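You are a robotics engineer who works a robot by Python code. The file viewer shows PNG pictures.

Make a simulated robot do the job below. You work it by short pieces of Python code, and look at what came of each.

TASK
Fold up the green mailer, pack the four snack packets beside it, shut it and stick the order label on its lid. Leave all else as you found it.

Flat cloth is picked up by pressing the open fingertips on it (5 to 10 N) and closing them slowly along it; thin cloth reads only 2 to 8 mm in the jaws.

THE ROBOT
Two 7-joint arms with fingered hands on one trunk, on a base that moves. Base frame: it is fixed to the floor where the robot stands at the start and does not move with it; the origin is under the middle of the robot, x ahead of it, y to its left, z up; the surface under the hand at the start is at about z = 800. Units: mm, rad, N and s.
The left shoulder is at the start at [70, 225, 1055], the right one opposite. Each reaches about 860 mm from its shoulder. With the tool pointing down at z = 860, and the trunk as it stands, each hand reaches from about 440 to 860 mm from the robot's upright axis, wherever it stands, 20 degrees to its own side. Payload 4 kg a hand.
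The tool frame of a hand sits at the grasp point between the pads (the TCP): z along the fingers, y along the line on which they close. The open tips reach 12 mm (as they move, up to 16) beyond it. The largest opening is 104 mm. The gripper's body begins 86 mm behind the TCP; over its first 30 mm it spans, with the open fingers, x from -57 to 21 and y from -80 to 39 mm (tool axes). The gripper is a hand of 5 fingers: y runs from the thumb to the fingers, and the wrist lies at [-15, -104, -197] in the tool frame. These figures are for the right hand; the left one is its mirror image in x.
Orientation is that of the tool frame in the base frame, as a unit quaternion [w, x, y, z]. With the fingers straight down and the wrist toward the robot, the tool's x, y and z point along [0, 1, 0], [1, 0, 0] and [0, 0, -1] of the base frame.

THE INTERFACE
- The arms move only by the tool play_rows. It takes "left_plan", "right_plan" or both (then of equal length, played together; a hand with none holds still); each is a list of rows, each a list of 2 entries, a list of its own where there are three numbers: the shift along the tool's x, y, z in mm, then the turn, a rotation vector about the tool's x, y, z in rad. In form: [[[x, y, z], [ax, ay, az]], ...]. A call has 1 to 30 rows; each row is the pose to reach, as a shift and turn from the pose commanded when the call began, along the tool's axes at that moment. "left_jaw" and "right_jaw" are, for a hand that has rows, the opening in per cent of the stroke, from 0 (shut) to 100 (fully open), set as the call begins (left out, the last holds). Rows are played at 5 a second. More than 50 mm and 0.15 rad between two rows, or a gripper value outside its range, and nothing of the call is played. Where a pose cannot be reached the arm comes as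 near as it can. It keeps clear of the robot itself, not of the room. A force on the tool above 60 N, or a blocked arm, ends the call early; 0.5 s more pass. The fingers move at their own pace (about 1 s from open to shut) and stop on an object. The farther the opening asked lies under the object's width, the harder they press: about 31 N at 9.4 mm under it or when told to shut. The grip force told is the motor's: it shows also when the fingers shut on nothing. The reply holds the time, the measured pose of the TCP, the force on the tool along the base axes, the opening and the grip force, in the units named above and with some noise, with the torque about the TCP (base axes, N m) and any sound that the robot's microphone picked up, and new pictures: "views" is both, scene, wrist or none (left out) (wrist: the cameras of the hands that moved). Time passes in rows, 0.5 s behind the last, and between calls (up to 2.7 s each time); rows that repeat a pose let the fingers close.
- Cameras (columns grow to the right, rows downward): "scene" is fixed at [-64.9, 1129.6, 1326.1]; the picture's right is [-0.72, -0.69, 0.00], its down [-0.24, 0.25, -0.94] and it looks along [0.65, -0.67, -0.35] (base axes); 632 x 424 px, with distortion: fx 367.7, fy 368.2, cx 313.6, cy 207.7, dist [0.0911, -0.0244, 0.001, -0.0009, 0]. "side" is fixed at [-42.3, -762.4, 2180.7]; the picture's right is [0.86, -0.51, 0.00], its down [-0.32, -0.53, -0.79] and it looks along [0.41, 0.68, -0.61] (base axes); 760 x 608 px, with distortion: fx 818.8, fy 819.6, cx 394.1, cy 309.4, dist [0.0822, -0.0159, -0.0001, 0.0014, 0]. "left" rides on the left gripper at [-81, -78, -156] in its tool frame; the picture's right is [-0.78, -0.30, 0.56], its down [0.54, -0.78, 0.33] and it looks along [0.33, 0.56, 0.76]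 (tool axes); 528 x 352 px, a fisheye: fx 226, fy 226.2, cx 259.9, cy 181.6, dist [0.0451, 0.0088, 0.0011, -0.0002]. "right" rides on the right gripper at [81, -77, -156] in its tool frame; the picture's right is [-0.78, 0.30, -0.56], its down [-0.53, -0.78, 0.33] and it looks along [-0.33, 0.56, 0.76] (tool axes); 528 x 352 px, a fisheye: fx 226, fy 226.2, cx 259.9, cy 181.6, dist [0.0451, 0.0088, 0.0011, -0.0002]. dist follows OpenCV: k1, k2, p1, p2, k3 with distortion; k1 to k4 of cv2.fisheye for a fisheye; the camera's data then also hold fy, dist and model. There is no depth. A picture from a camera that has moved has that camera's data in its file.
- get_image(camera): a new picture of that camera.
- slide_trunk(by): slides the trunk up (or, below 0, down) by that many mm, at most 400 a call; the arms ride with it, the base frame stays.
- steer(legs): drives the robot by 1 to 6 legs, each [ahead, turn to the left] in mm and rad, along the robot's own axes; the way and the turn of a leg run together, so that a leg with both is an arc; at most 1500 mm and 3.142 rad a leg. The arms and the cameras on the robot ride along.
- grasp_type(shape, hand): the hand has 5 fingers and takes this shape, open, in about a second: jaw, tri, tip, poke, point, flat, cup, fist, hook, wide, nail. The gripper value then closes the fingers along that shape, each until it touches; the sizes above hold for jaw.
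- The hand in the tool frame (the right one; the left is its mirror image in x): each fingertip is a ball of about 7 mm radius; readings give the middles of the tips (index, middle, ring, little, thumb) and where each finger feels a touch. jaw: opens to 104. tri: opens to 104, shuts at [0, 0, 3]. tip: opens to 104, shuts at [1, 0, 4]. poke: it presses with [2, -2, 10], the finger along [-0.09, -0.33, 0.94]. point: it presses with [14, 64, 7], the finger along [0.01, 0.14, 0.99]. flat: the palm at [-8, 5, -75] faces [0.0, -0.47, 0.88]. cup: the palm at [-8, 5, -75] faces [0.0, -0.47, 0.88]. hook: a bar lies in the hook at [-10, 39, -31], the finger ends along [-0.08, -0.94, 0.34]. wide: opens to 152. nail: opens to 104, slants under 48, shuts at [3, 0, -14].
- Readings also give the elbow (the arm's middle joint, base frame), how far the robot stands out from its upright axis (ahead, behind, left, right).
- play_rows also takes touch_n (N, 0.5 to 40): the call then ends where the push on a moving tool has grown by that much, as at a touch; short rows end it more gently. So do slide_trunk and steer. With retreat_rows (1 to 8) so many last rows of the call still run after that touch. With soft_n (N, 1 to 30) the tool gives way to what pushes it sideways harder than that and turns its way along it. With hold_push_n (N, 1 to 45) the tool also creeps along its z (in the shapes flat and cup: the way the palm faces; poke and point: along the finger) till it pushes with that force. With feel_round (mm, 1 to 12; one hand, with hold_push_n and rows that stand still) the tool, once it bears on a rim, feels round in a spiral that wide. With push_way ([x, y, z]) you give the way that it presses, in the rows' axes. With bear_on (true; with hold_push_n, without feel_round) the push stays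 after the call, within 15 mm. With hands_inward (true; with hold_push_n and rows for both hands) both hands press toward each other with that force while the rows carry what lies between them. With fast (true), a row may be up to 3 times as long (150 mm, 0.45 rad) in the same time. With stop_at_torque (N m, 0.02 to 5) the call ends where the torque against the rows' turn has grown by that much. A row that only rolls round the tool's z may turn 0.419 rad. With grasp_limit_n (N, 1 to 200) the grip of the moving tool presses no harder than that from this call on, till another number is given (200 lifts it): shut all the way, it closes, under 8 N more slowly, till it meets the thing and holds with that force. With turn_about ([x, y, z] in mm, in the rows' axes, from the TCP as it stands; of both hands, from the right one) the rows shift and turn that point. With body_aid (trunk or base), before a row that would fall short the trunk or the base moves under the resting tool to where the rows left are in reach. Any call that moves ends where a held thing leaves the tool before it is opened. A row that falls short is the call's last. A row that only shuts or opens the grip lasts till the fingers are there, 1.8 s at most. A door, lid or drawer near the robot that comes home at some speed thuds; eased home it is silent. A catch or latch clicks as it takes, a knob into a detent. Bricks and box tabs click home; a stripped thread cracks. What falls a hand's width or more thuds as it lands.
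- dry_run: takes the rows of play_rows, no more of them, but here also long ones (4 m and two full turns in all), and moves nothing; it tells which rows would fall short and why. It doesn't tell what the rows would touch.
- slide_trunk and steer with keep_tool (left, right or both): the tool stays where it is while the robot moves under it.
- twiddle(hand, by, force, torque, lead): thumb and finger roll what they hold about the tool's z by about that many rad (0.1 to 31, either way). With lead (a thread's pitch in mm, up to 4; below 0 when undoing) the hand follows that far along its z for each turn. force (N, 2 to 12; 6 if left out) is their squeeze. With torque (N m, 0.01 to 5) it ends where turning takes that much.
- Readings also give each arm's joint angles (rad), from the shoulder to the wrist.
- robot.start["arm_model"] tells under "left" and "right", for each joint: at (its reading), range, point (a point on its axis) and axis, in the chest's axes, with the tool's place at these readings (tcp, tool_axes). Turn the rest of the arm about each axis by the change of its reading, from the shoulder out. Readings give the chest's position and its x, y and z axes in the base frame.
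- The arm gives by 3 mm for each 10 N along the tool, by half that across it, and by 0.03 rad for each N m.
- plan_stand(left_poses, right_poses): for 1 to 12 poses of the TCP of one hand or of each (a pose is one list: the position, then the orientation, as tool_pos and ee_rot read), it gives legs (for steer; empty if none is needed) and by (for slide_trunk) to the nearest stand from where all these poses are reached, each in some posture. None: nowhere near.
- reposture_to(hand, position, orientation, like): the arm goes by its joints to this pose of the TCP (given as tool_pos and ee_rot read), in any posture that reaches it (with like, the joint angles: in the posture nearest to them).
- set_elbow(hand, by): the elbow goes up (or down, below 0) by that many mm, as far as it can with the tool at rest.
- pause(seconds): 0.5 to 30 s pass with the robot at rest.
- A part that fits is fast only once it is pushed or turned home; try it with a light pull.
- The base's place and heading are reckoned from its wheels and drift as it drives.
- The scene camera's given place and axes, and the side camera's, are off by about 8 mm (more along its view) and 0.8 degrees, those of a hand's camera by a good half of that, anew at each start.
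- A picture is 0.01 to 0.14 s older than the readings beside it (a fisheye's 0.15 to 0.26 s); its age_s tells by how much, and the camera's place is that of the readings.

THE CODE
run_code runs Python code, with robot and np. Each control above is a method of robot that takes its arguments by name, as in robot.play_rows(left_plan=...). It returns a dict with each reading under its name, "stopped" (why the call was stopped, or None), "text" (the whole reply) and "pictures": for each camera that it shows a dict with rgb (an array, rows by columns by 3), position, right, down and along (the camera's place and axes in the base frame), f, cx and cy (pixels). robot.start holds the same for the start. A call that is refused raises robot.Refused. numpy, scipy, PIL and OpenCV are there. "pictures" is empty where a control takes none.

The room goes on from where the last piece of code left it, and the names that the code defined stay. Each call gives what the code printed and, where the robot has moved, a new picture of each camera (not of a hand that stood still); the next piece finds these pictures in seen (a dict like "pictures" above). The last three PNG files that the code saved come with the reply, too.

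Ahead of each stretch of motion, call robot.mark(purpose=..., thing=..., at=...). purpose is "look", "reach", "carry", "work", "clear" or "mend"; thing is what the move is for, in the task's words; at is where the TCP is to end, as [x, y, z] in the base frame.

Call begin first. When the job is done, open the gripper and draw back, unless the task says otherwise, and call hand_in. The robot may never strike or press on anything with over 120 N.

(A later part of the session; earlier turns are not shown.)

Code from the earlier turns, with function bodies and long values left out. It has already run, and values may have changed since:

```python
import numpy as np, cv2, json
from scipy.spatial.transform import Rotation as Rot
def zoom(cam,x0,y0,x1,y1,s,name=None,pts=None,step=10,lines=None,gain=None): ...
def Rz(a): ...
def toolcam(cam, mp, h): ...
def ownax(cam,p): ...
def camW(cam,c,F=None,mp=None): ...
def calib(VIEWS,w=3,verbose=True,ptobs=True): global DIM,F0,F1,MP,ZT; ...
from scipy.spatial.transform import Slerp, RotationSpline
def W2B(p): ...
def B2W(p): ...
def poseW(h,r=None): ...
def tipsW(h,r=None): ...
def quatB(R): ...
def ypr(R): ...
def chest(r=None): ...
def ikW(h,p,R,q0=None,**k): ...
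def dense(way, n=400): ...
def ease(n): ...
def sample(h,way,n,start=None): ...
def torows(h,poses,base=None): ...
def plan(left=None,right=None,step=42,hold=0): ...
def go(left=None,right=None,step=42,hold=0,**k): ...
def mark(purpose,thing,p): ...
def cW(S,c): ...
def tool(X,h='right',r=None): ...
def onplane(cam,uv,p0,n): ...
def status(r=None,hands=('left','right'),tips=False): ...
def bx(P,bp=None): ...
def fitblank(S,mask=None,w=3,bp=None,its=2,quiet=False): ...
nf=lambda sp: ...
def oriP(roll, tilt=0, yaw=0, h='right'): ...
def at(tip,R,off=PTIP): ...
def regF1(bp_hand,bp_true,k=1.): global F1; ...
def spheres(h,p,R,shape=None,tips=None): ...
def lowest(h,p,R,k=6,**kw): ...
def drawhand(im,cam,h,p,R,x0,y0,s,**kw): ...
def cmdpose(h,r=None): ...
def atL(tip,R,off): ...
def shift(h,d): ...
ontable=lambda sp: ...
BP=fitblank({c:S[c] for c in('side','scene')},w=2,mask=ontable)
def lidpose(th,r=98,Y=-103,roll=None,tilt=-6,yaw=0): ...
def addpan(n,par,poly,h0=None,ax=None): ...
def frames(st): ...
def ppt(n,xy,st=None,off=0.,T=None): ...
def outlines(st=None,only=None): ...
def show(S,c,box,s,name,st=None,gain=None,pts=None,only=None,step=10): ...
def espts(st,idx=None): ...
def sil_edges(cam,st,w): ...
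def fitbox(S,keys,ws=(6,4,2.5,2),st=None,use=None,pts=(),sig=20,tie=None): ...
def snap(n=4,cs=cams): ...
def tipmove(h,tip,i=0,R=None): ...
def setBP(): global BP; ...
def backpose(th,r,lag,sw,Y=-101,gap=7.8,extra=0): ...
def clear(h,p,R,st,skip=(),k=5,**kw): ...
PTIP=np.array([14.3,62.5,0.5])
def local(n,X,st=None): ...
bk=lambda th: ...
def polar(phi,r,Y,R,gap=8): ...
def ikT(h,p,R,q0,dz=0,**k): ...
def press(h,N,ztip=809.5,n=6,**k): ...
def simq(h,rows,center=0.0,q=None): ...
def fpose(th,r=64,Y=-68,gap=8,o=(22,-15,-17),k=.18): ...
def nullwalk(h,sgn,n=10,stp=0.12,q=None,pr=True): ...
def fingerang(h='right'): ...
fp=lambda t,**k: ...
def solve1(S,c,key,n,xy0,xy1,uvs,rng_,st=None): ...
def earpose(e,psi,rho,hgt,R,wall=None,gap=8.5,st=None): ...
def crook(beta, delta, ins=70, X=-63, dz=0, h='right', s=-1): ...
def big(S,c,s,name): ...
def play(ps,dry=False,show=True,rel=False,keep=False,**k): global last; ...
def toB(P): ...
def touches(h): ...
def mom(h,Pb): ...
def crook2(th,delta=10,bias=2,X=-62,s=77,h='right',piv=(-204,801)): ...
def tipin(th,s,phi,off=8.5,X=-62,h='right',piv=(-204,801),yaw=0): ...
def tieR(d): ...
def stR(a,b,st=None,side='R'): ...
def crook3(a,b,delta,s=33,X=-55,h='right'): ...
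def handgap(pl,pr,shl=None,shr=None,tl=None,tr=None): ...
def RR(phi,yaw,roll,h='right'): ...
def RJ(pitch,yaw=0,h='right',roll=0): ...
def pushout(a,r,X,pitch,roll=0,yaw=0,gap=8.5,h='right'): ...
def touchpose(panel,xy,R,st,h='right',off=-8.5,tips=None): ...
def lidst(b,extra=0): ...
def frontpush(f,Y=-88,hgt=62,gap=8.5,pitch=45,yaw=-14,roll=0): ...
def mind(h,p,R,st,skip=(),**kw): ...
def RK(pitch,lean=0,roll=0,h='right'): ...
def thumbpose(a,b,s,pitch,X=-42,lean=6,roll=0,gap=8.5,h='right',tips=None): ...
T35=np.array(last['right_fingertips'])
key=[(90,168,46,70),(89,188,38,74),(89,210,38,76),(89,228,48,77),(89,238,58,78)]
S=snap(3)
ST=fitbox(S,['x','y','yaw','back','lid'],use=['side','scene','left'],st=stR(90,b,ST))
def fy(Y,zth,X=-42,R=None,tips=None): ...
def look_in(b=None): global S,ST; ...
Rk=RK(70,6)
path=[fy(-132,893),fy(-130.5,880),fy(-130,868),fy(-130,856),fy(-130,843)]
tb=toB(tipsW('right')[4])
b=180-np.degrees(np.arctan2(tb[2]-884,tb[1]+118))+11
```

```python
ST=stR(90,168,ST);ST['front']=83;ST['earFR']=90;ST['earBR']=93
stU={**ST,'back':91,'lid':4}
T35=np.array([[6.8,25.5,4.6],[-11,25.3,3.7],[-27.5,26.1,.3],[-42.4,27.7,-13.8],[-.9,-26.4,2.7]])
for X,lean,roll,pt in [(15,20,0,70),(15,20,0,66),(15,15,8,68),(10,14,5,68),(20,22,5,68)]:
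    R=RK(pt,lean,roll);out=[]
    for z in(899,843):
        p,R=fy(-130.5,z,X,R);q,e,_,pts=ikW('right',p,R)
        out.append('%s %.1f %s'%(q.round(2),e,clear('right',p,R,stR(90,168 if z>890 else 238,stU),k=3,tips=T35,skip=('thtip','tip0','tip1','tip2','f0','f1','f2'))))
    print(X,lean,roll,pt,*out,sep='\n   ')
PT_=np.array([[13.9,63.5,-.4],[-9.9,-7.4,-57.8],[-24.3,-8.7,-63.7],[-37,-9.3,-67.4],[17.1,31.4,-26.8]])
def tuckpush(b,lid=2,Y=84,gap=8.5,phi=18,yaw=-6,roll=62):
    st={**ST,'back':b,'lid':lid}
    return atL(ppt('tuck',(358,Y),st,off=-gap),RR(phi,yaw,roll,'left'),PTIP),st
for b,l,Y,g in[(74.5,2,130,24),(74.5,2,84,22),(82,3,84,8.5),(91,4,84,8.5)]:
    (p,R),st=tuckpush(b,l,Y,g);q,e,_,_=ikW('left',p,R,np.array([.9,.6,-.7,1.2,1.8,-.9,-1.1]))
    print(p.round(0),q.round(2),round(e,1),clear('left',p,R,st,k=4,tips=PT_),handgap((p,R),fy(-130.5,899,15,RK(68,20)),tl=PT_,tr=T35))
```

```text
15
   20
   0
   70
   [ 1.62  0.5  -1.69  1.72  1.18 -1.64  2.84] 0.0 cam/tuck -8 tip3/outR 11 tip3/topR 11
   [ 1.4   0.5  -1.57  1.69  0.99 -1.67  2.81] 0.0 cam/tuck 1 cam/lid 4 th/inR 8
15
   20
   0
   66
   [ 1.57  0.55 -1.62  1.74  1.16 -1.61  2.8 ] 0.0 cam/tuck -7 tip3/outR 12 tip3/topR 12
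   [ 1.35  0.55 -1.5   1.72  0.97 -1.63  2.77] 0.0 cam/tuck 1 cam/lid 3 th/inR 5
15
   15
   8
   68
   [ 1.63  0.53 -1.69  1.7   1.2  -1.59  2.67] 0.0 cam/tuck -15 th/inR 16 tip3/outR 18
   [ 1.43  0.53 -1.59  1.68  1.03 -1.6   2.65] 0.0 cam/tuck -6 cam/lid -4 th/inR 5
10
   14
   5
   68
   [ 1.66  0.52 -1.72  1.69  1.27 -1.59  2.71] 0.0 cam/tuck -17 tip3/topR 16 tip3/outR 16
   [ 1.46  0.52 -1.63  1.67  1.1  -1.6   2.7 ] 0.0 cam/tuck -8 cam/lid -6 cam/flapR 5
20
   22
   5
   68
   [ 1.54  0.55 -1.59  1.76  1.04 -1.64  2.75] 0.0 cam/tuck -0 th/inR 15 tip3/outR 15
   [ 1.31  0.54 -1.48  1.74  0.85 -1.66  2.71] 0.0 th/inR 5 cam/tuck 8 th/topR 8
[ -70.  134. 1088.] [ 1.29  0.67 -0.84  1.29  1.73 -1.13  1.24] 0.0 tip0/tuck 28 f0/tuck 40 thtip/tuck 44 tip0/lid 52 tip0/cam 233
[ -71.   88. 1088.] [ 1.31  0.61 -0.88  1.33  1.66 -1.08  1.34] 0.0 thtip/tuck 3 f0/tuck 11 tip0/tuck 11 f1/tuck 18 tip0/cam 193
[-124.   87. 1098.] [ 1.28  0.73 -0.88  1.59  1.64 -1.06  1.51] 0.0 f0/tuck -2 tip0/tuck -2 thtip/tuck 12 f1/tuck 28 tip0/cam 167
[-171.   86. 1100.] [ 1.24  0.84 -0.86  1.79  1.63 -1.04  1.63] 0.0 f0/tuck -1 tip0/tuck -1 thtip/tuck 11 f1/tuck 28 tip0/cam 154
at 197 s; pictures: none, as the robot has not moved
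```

```python
Rk=RK(68,23,3);XK=10
tgt=fy(-131,899,XK,Rk)
print(clear('right',*tgt,stR(90,168,stU),k=5,tips=T35))
mark('work','green mailer: right inner wall',tgt[0])
go(right=[tgt],step=30,hold=2)
print(touches('right'),toB(tipsW('right')).round(1).tolist())
pl,Rl=poseW('left')
(pre,Rp),_=tuckpush(74.5,2,140,18)
mid=Slerp([0,1],Rot.from_matrix([Rl,Rp]))
path=[(pl+[-2,6,45],mid(.06).as_matrix()),(pl+[0,45,160],mid(.5).as_matrix()),(pre+[-25,8,-40],mid(.92).as_matrix()),(pre,Rp)]
ps=plan(left=path,step=46)
for (p,R),(q,e,_) in zip(ps['left'],simq('left',ps['left'])): print(p.round(0),q.round(2),round(e,1),clear('left',p,R,ST,k=2),handgap((p,R),poseW('right')))
```

```text
thtip/inR -2 tip0/topR 3 tip0/outR 3 tip1/outR 4 tip1/topR 4
t 198.6 stopped: None {'left_mean force': [2.47, -2.15, 31.86], 'left_still pressing with': 30, 'left_touch': [[-5.4, 2.1, 9.8], None, None, None, None], 'right_mean force': [-0.98, -0.47, 1.95], 'right_touch': [None, None, None, None, [-5.5, -28.8, 11.1]]}
  right jaw p [-154.  -114.   895.8] ypr [-76.8 -18.3  25.3] F [-1.1 -0.9  2.8] w 38.1 g 0.0 q [ 1.59  0.56 -1.66  1.81  1.08 -1.63  2.83]
    tips [[-140.7, -135.4, 886.6], [-158.1, -88.2, 902.2]]
{4: [8.2, -82.5, 893.1]} [[27.8, -134.6, 886.6], [11.7, -135.9, 879.6], [-4.9, -138.7, 876.2], [-23.3, -146.1, 881.8], [11.5, -87.1, 902.2]]
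[-170.   52.  834.] [ 0.87  0.53 -0.85  1.42  1.74 -1.07 -0.93] 0.0 tip0/base 22 th/base 40 f1/thtip 110
[-171.   57.  865.] [ 0.9   0.56 -0.83  1.46  1.76 -1.08 -0.78] 0.0 f3/lid 49 palm/lid 53 f1/th 116
[-171.   63.  889.] [ 0.93  0.59 -0.82  1.48  1.78 -1.08 -0.63] 0.0 f3/lid 50 f3/flapL 51 f1/th 126
[-171.   68.  909.] [ 0.94  0.61 -0.81  1.5   1.79 -1.07 -0.48] 0.0 f3/flapL 49 f3/lid 49 f1/th 139
[-171.   74.  925.] [ 0.95  0.64 -0.8   1.51  1.8  -1.06 -0.33] 0.0 palm/flapL 47 f3/flapL 48 tip0/th 145
[-171.   79.  939.] [ 0.96  0.66 -0.79  1.53  1.81 -1.04 -0.19] 0.0 palm/flapL 46 f3/flapL 48 tip0/th 151
[-170.   85.  952.] [ 0.97  0.69 -0.79  1.55  1.82 -1.03 -0.04] 0.0 palm/flapL 46 f3/flapL 48 tip0/th 158
[-170.   91.  965.] [ 0.98  0.72 -0.79  1.57  1.82 -1.01  0.11] 0.0 palm/flapL 46 f3/flapL 50 tip0/th 166
[-168.   99.  979.] [ 0.99  0.75 -0.79  1.59  1.82 -1.    0.25] 0.0 palm/flapL 48 f3/flapL 52 tip0/wrist 174
[-163.  109.  990.] [ 1.    0.77 -0.79  1.59  1.82 -1.    0.39] 0.0 palm/flapL 48 f3/flapL 54 tip0/wrist 182
[-155.  121.  999.] [ 1.02  0.79 -0.79  1.57  1.83 -1.    0.51] 0.0 palm/flapL 49 f3/flapL 52 tip0/wrist 193
[-143.  132. 1009.] [ 1.05  0.8  -0.8   1.53  1.83 -1.01  0.63] 0.0 f1/flapL 45 f2/flapL 46 tip0/wrist 205
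[-130.  142. 1019.] [ 1.08  0.8  -0.81  1.49  1.83 -1.02  0.76] 0.0 f1/flapL 38 f2/flapL 40 tip0/cam 217
[-115.  149. 1033.] [ 1.13  0.8  -0.82  1.45  1.82 -1.04  0.89] 0.0 f1/flapL 36 f2/flapL 37 tip0/cam 221
[-100.  152. 1050.] [ 1.19  0.78 -0.84  1.4   1.81 -1.06  1.04] 0.0 f2/flapL 40 f1/flapL 43 tip0/cam 222
[ -85.  147. 1074.] [ 1.26  0.74 -0.87  1.35  1.79 -1.1   1.17] 0.0 f2/flapL 52 f3/flapL 54 tip0/cam 218
[ -76.  144. 1089.] [ 1.31  0.71 -0.88  1.31  1.77 -1.12  1.23] 0.0 tip0/tuck 51 f0/tuck 55 tip0/cam 217
at 199 s; pictures: scene, right, side
```

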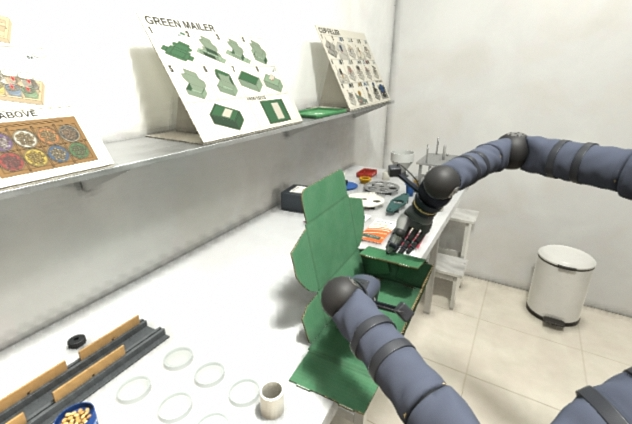

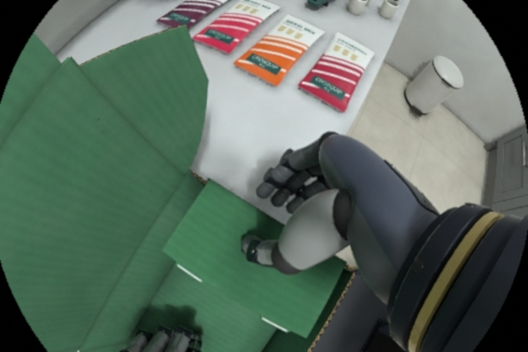

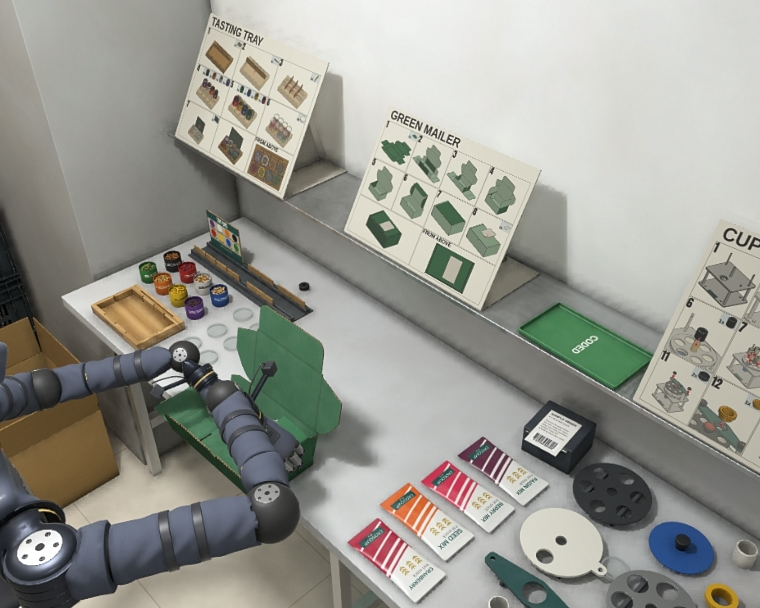

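```python
mark('reach','green mailer: back wall',pre)
play(ps,show=2)
last=robot.grasp_type(shape='point',hand='left');status(tips=True)
S=snap(3)
ST=fitbox(S,['x','y','yaw','back','lid','tuck'],use=['side','scene'],st=ST);setBP()
print(touches('right'),toB(tipsW('right')).round(1).tolist(),toB(tipsW('left'))[[0,4]].round(1).tolist())
show(S,'left',(0,0,528,352),2.2,'a.png',gain=.8);show(S,'scene',(240,130,480,420),3.5,'c.png');
```

```text
t 202.7 stopped: None {'right_touch': [None, None, None, None, [-6.0, -28.0, 10.7]]}
  left poke p [ -74.7  139.3 1084.5] ypr [  4.4 -29.3 -70. ] F [ 0.3 -0.7  0. ] w 0.2 g 0.1 q [ 1.31  0.7  -0.87  1.32  1.74 -1.15  1.26]
    tips [[-74.0, 135.9, 1086.3], [-70.4, 175.5, 1103.4]]
  right jaw p [-151.7 -113.2  894.5] ypr [-76.9 -18.4  25.1] F [-0.  -0.9  3.1] w 37.2 g 0.0 q [ 1.59  0.56 -1.66  1.81  1.08 -1.63  2.83]
    tips [[-138.4, -134.5, 885.3], [-156.3, -87.8, 899.5]]
t 204.3 stopped: None {'right_touch': [None, None, None, None, [-6.0, -27.6, 10.9]]}
  left point p [ -74.6  139.4 1084.4] ypr [  4.3 -29.3 -69.9] F [ 0.  -0.8  1.3] w 0.2 g 0.1 q [ 1.31  0.7  -0.87  1.32  1.74 -1.14  1.26]
    tips [[-10.2, 141.5, 1063.6], [-34.4, 162.6, 1091.7]]
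  right jaw p [-151.7 -113.1  894.3] ypr [-76.9 -18.3  25.1] F [ 0.2 -0.7  2.6] w 37.0 g 0.2 q [ 1.59  0.56 -1.66  1.81  1.08 -1.63  2.83]
    tips [[-138.4, -134.4, 885.1], [-156.3, -87.7, 899.2]]
{'x': -171.2, 'y': -1.1, 'yaw': 1.5, 'back': 73.4, 'lid': 4.6, 'tuck': 1.2} med res 0.24
  edges {'base': 30, 'front': 29, 'back': 9, 'lid': 4, 'tuck': 50, 'flapL': 39, 'earBL': 22, 'inL': 55, 'flapR': 39, 'earBR': 9, 'outR': 21, 'earFL': 1, 'outL': 4, 'earFR': 7, 'topR': 7, 'inR': 7}
{4: [9.8, -83.1, 891.2]} [[29.4, -134.2, 885.1], [13.2, -135.3, 878.1], [-3.4, -138.1, 874.8], [-21.8, -145.4, 880.4], [12.7, -87.0, 899.2]] [[164.6, 138.4, 1063.6], [140.9, 160.1, 1091.7]]
at 204 s; pictures: scene, left, side, a.png, c.png
```

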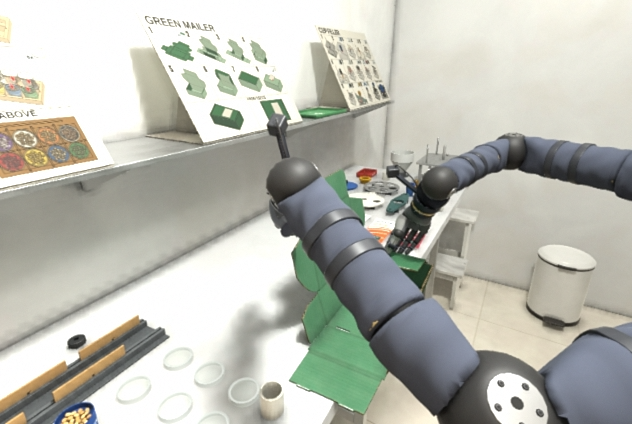

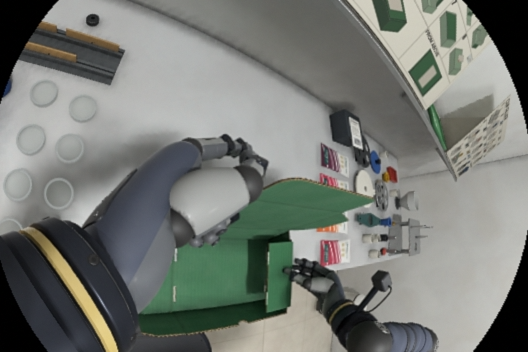

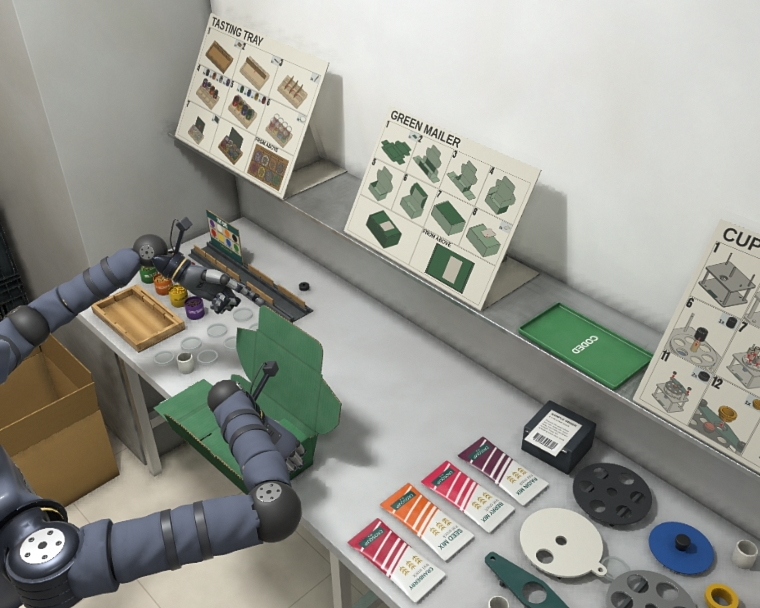

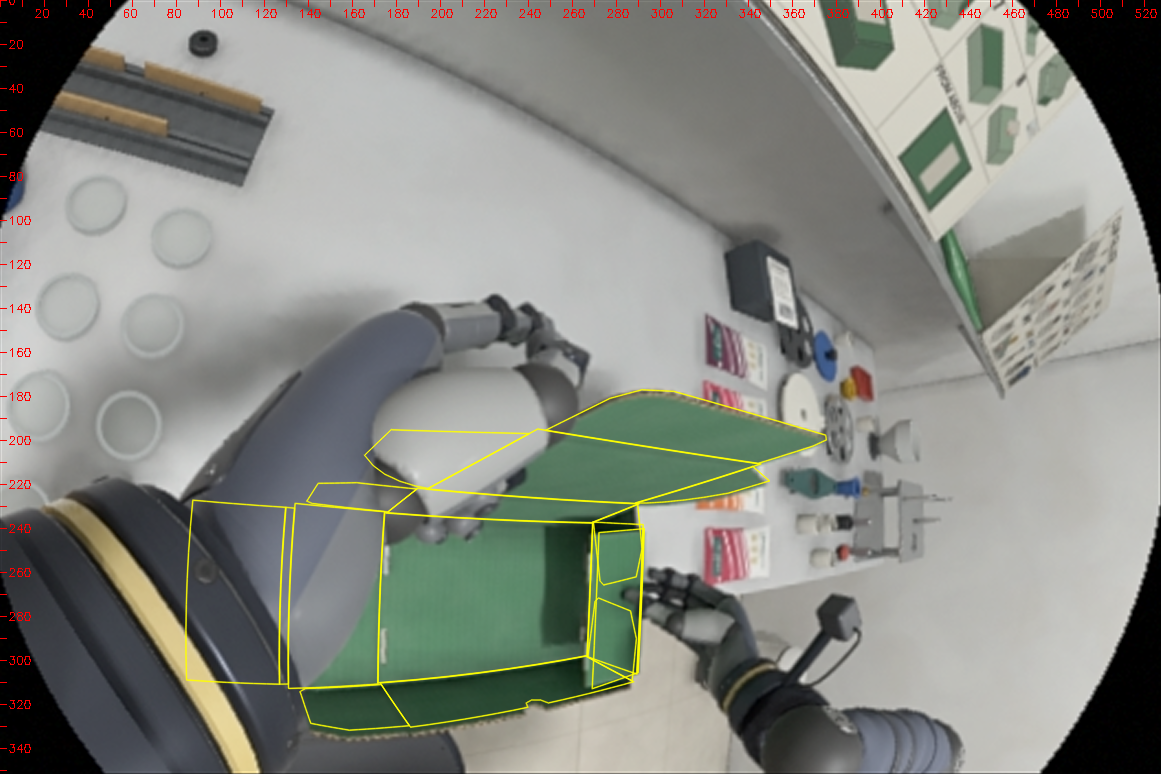

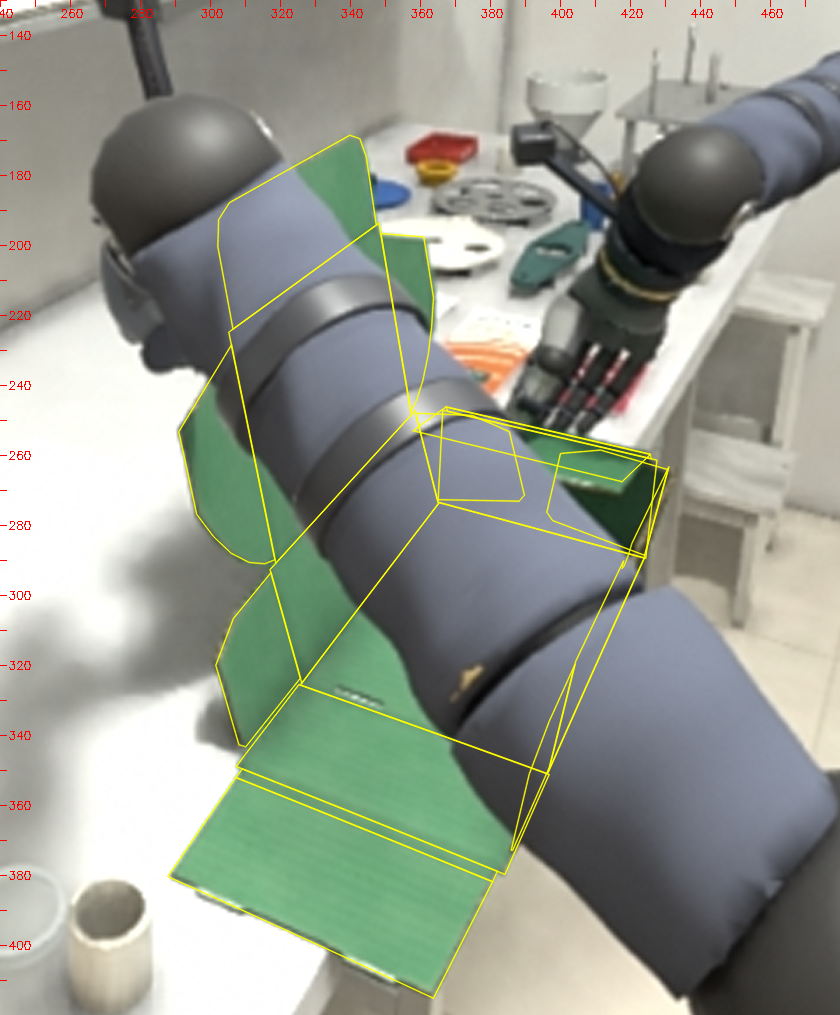

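```python
path=[tuckpush(73.4,4.6,112,16)[0],tuckpush(73.4,4.6,88,14)[0],tuckpush(76,4.6,86,9.5)[0],tuckpush(82,5,86,9.5)[0],tuckpush(88,6,86,9.5)[0]]
mark('work','green mailer: back wall',path[-1][0])
go(left=path,step=20,hold=1,show=2)
S=snap(3)
ST=fitbox(S,['x','y','yaw','back','lid','pitch'],use=['side','scene','left'],st={**ST,'back':88,'lid':5});setBP()
print(touches('right'),touches('left'))
show(S,'left',(100,120,400,352),3.6,'a.png',gain=.8);show(S,'side',(140,260,420,570),3.6,'b.png');show(S,'right',(0,0,400,352),3,'c.png',gain=.8);
```

```text
t 206.5 stopped: None {'right_touch': [None, None, None, None, [-5.4, -27.9, 11.3]]}
  left point p [-159.8   90.5 1095.7] ypr [  4.5 -28.2 -71.6] F [-0.4 -0.  -0.3] w 96.0 g 0.0 q [ 1.25  0.84 -0.88  1.78  1.63 -1.02  1.62]
    tips [[-97.9, 90.8, 1077.1], [-122.4, 113.7, 1103.3]]
  right jaw p [-151.7 -113.2  894.3] ypr [-76.9 -18.3  25.1] F [ 0.6 -1.2  1.9] w 36.4 g 0.0 q [ 1.59  0.56 -1.66  1.81  1.08 -1.63  2.83]
    tips [[-138.4, -134.5, 885.1], [-156.3, -87.8, 899.2]]
{'x': -171.5, 'y': -1.3, 'yaw': 1.6, 'back': 86.5, 'lid': 7.6, 'pitch': 0.0} med res 0.26
  edges {'base': 35, 'front': 28, 'back': 8, 'lid': 10, 'tuck': 42, 'flapL': 44, 'inL': 62, 'flapR': 24, 'earBR': 9, 'outR': 31, 'earFL': 10, 'earBL': 17, 'outL': 11, 'earFR': 1, 'topR': 16, 'inR': 16}
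{4: [10.5, -82.5, 891.1]} {}
at 207 s; pictures: scene, left, side, a.png, b.png, c.png
```

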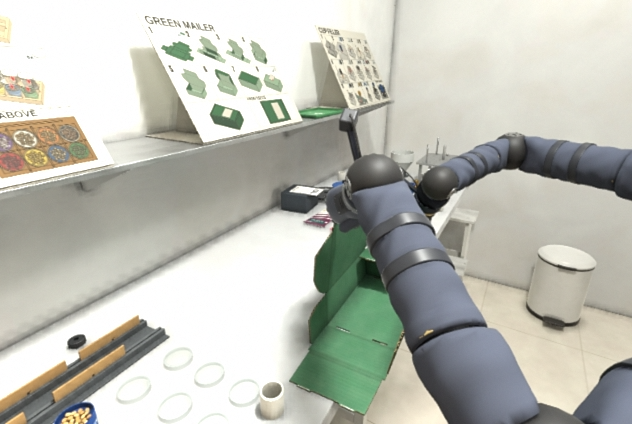

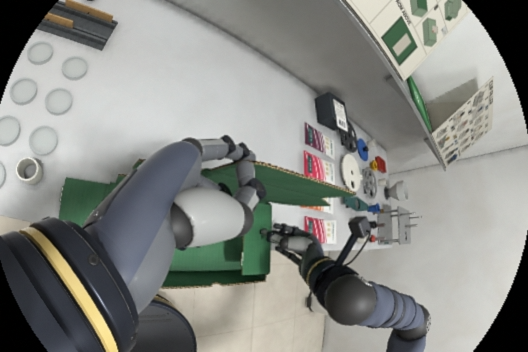

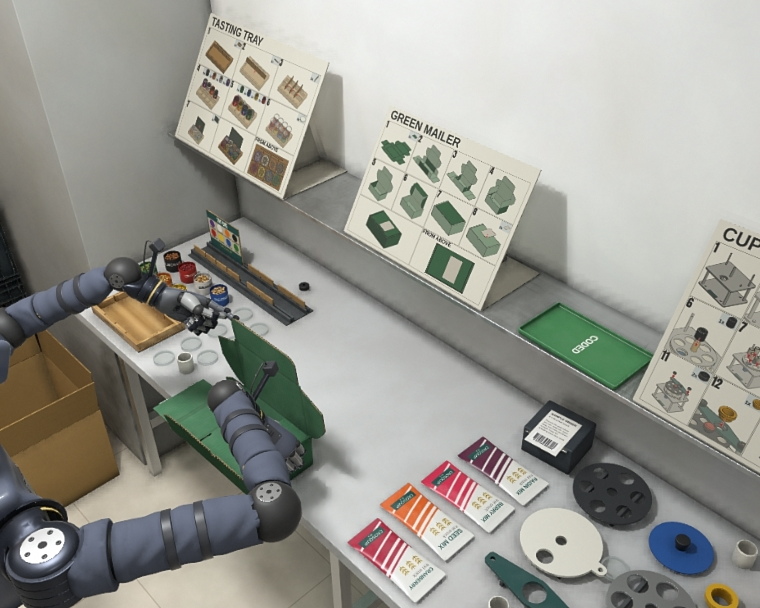

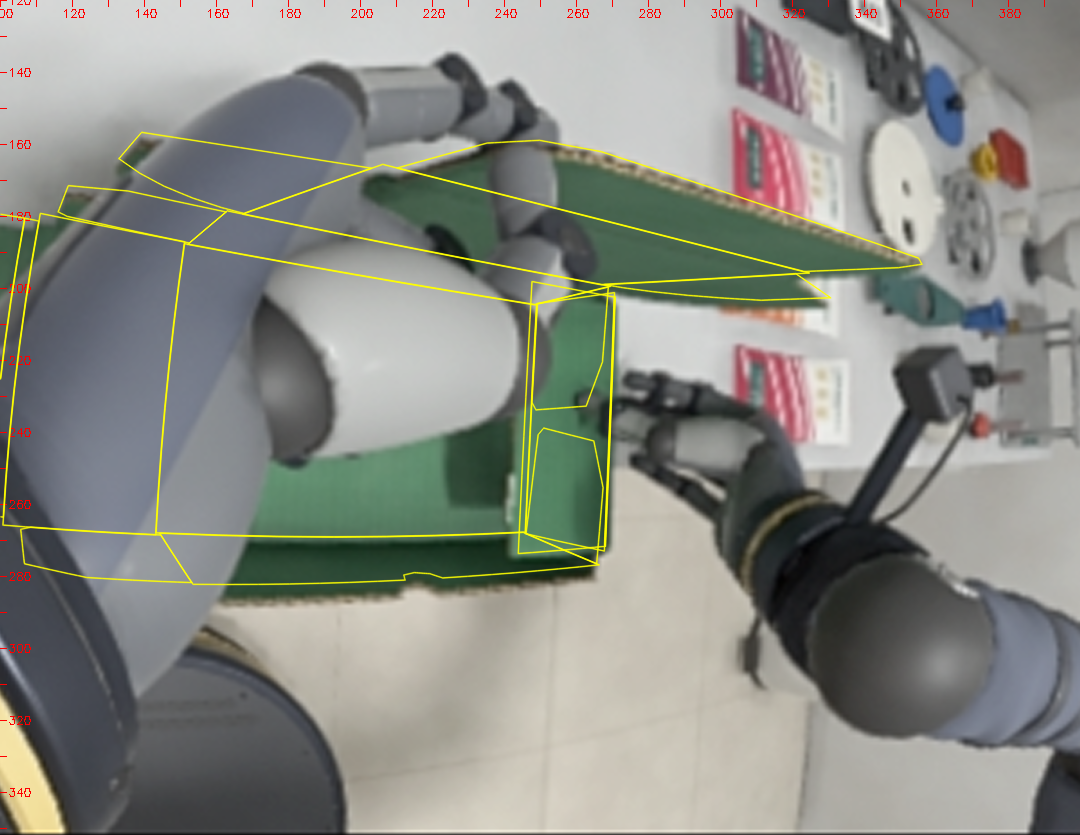

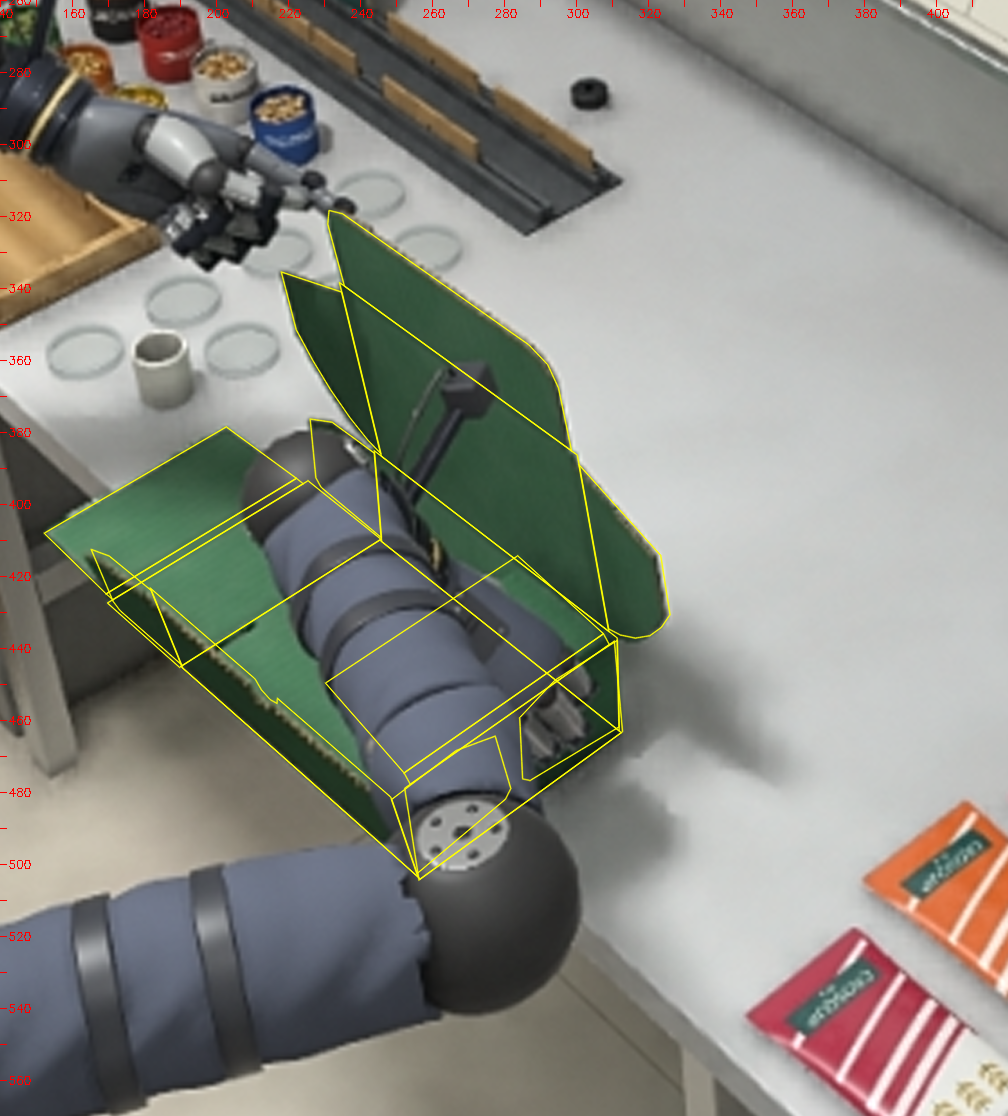

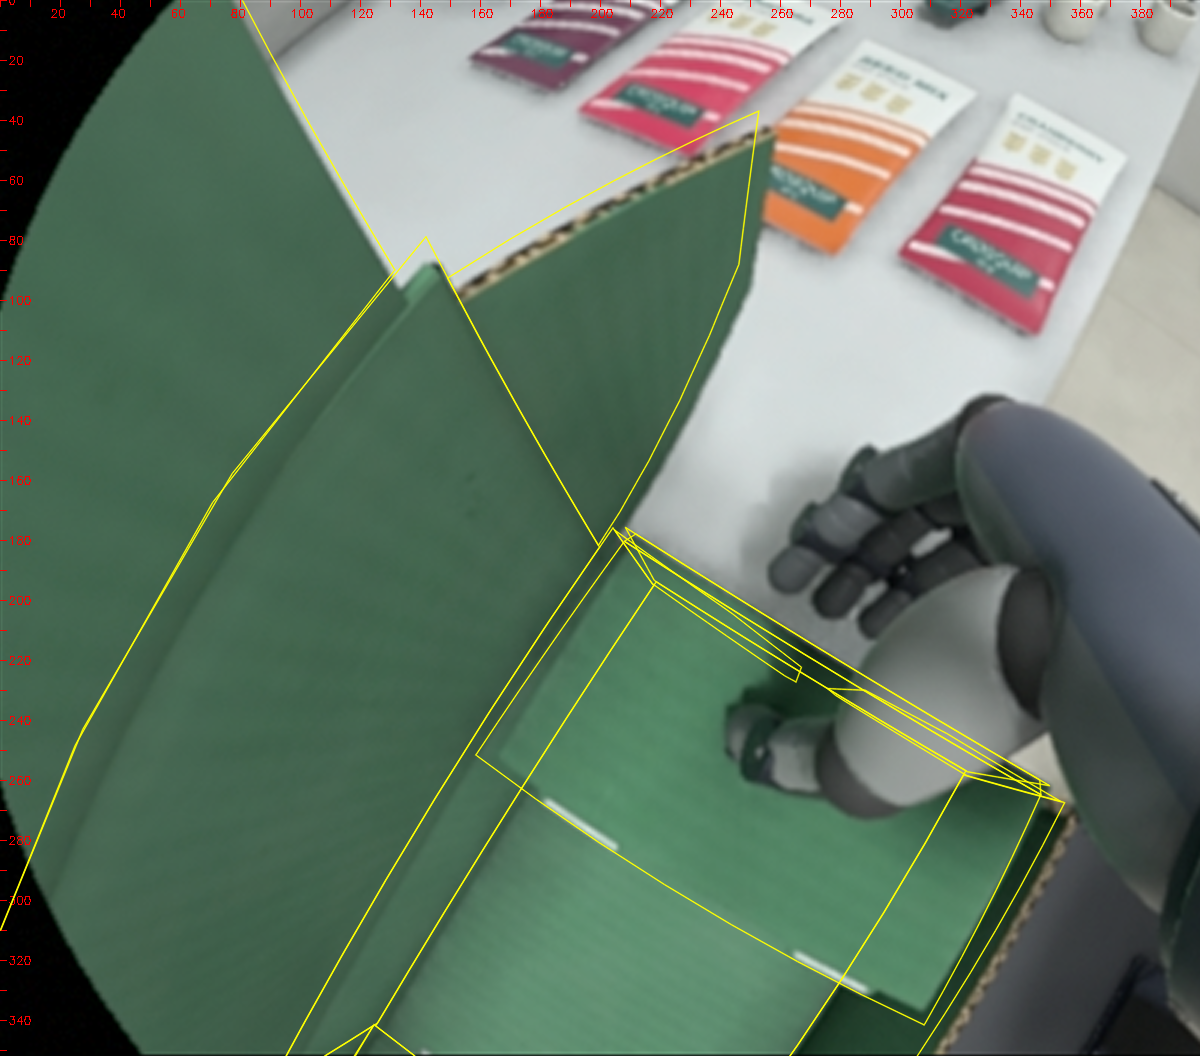

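```python
ST['pitch']=0;Rk=RK(68,23,3)
path=[fy(-131,890,XK,Rk),fy(-130,878,XK,Rk),fy(-129.5,866,XK,Rk),fy(-129.5,855,XK,Rk),fy(-129.5,845,XK,Rk)]
mark('work','green mailer: right inner wall',path[-1][0])
go(right=path,step=9,touch_n=11,show=2)
print(touches('right'),mom('right',[0,-120.5,801]),mom('right',[0,-119,883]))
tb=toB(tipsW('right')[4]);b=180-np.degrees(np.arctan2(tb[2]-884,tb[1]+118))+11;print('beta',b,tb)
S=snap(3)
ST=fitbox(S,['x','y','yaw','back','lid'],use=['side','scene','left'],st=stR(90,b,ST));setBP()
show(S,'left',(180,170,330,320),7,'a.png',gain=.7,only=['inR']);zoom(S['right'],130,130,400,352,4.4,'c.png',gain=.7);
```

```text
t 209.3 stopped: stopped in row 8 (right hand): the force on the tool changed by as much as was asked; the commanded pose now lies on the row's line, as far along as the tool got {'right_touch': [[6.0, 20.1, 6.4], [-10.8, 19.1, 6.1], [-26.6, 16.7, 1.6], None, [-0.2, -25.0, 5.6]], 'stopped in row 8 (right hand)': "the force on the tool changed by as much as was asked; the commanded pose now lies on the row's line, as far along as the tool got"}
  left point p [-160.    90.4 1095.9] ypr [  4.5 -28.2 -71.6] F [ 1.3  0.1 -0.1] w 96.0 g 0.0 q [ 1.25  0.84 -0.88  1.78  1.63 -1.02  1.62]
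    tips [[-98.1, 90.7, 1077.3], [-122.6, 113.6, 1103.5]]
  right jaw p [-153.  -106.6  854. ] ypr [-76.6 -19.5  25.7] F [0.4 0.6 2.3] w 38.1 g 10.2 q [ 1.51  0.55 -1.69  1.8   1.01 -1.56  2.87]
    tips [[-140.5, -126.2, 844.7], [-156.5, -76.8, 861.9]]
{0: [27.2, -121.6, 844.3], 1: [11.5, -121.5, 838.0], 2: [-5.0, -121.6, 836.2], 4: [12.5, -80.5, 857.5]} [0.03 0.02 0.04] [ 0.08 -0.01  0.04]
beta 218.7171751561531 [ 12.778 -75.862 861.861]
{'x': -171.2, 'y': -2.1, 'yaw': 2.0, 'back': 86.6, 'lid': 7.1} med res 0.20
  edges {'base': 30, 'front': 26, 'back': 8, 'lid': 7, 'tuck': 36, 'flapL': 41, 'earBL': 25, 'inL': 66, 'flapR': 23, 'earBR': 10, 'outR': 19, 'earFL': 10, 'outL': 11, 'earFR': 1, 'topR': 10}
at 209 s; pictures: scene, right, side, a.png, c.png
```

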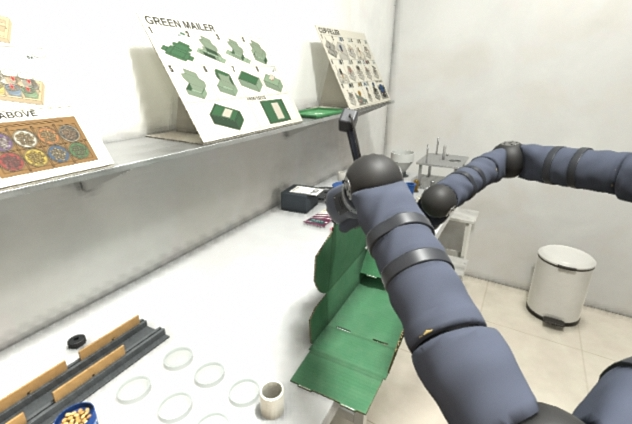

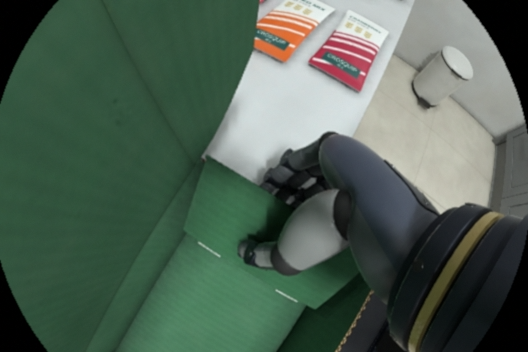

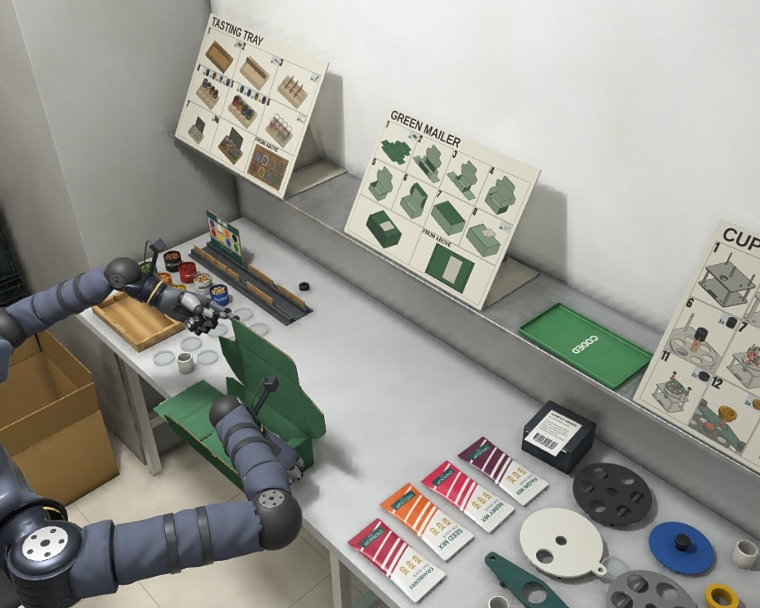

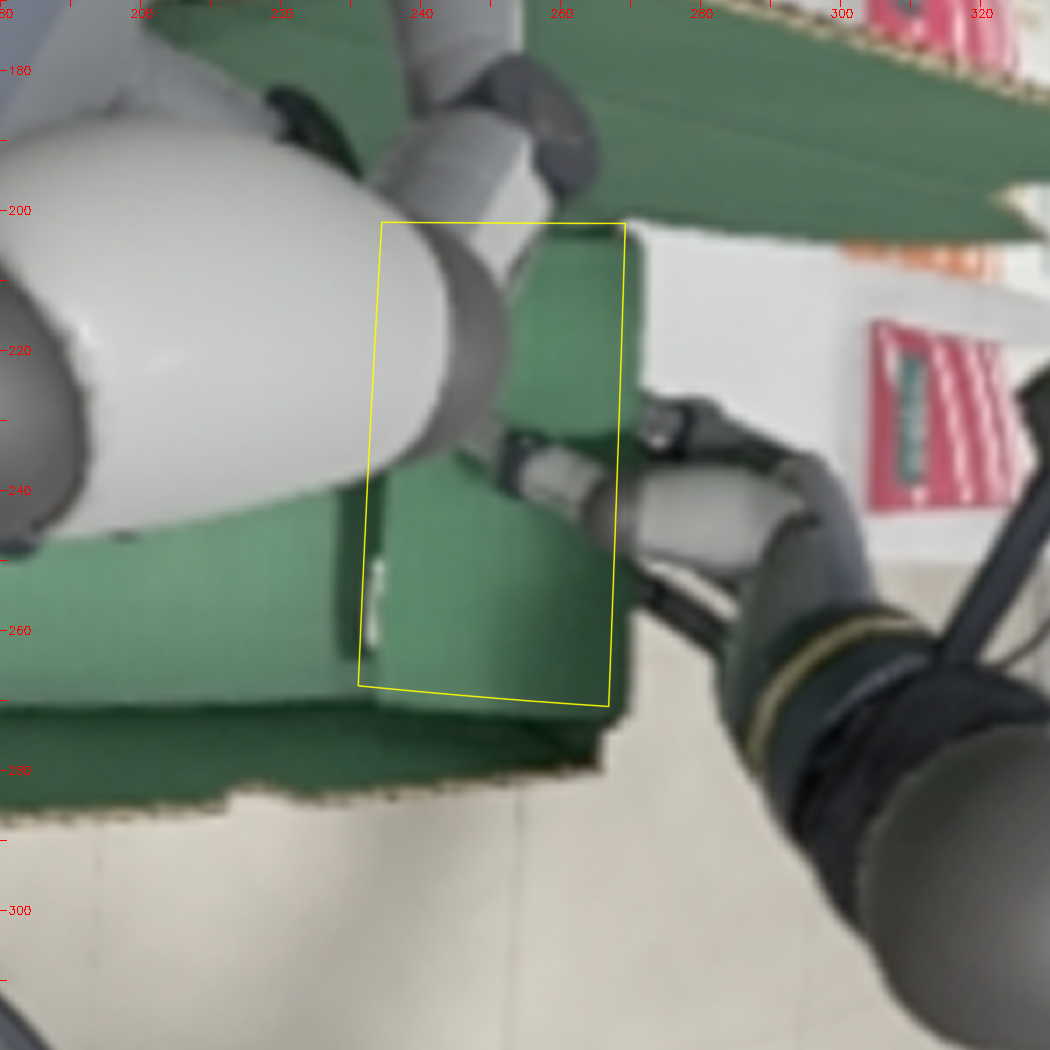

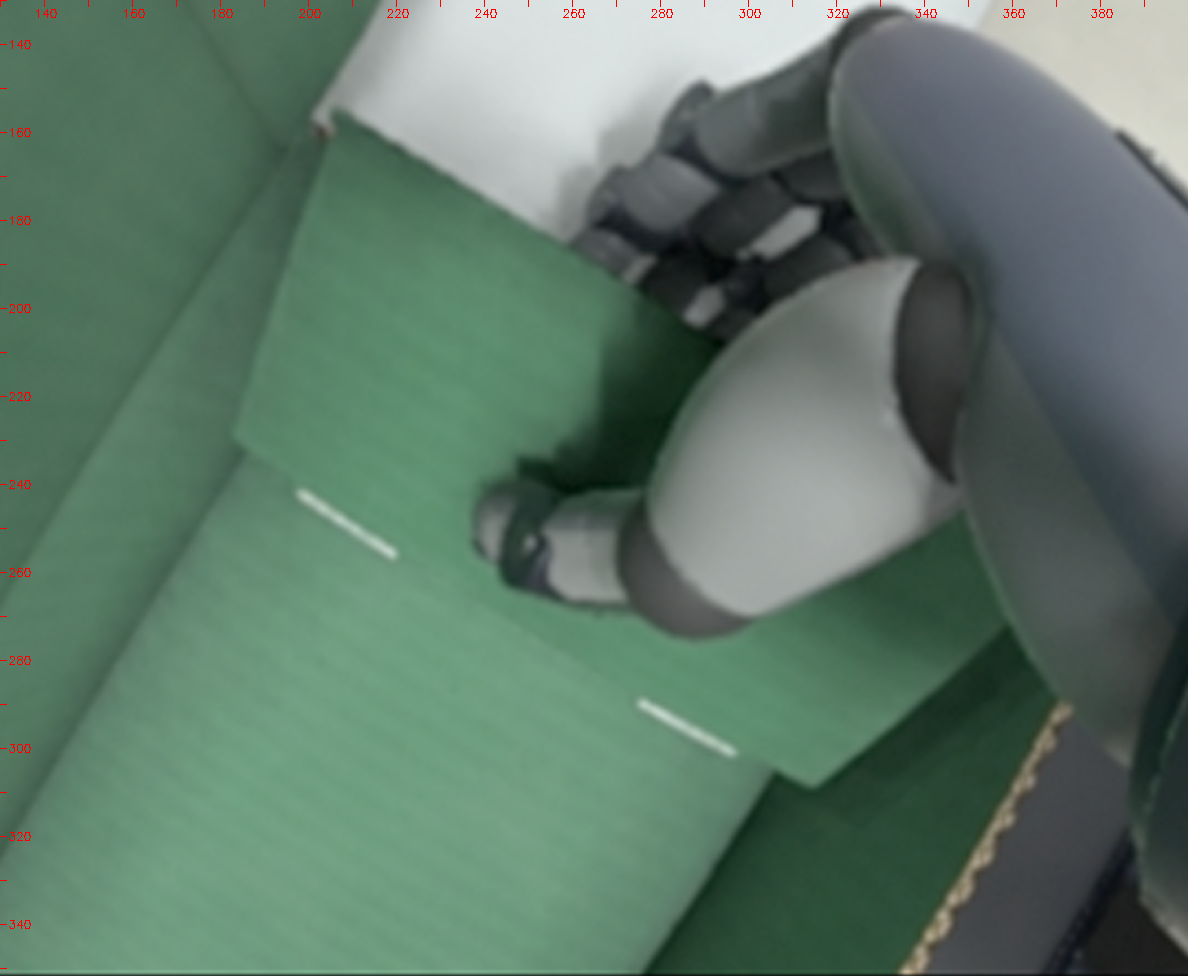

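```python
p,R=poseW('right');d=Rz(BP[2])@np.array([0,-12,-14.])
mark('work','green mailer: right inner wall',p+d)
rows=[(p+d*f,R) for f in(.45,.8,1,1,1,1)]
play({'right':rows},rel=True,right_jaw=0,grasp_limit_n=18,show=2)
print([l for l in last['text'].split('\n') if 'sound' in l.lower() or 'click' in l.lower()])
print(touches('right'),mom('right',[0,-120.5,801]),last['right_fingertips'])
S=snap(3)
ST=fitbox(S,['x','y','yaw','back','lid'],use=['side','scene','left'],st=stR(90,268,ST));setBP()
print(touches('right'))
show(S,'left',(180,170,330,320),7,'a.png',gain=.7,only=['inR']);zoom(S['right'],130,130,400,352,4.4,'c.png',gain=.7);
```

```text
t 210.7 stopped: None {'left_mean force': [0.61, 0.05, -0.38], 'right_mean force': [-2.27, 5.78, 19.78], 'right_touch': [[5.5, 16.1, 4.9], [-10.7, 14.7, 4.8], [-27.6, 12.4, 2.5], None, [2.1, -27.9, 5.4]]}
  left point p [-161.4   92.6 1096.6] ypr [  4.4 -28.1 -71.8] F [ 0.7 -0.2  0. ] w 96.0 g 0.1 q [ 1.25  0.84 -0.88  1.78  1.63 -1.02  1.62]
    tips [[-99.5, 92.8, 1078.0], [-124.0, 115.8, 1104.1]]
  right jaw p [-153.3 -116.2  850.3] ypr [-76.  -19.5  26.6] F [-1.1  6.  19.5] w 35.9 g 17.7 q [ 1.5   0.58 -1.69  1.82  0.98 -1.54  2.86]
    tips [[-142.0, -133.4, 843.2], [-156.5, -87.0, 859.3]]
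[]
{0: [23.9, -127.4, 843.1], 1: [8.9, -126.8, 836.8], 2: [-7.7, -126.2, 832.4], 4: [12.4, -86.8, 856.0]} [ 0.07 -0.32  0.15] [[6.0, 20.7, 3.2], [-11.7, 21.1, 2.0], [-28.2, 18.1, -0.8], [-42.3, 20.7, -13.1], [3.0, -30.4, 2.9]]
{'x': -170.5, 'y': -8.3, 'yaw': 1.8, 'back': 87.1, 'lid': 7.2} med res 0.23
  edges {'base': 26, 'front': 23, 'back': 9, 'lid': 9, 'tuck': 37, 'flapL': 40, 'earBL': 23, 'outL': 12, 'inL': 68, 'flapR': 23, 'earBR': 9, 'outR': 22, 'earFL': 10, 'earFR': 2, 'topR': 10}
{0: [23.9, -121.1, 843.1], 1: [8.9, -120.5, 836.8], 2: [-7.7, -120.0, 832.4], 4: [12.2, -80.5, 856.0]}
at 211 s; pictures: scene, right, side, a.png, c.png
```

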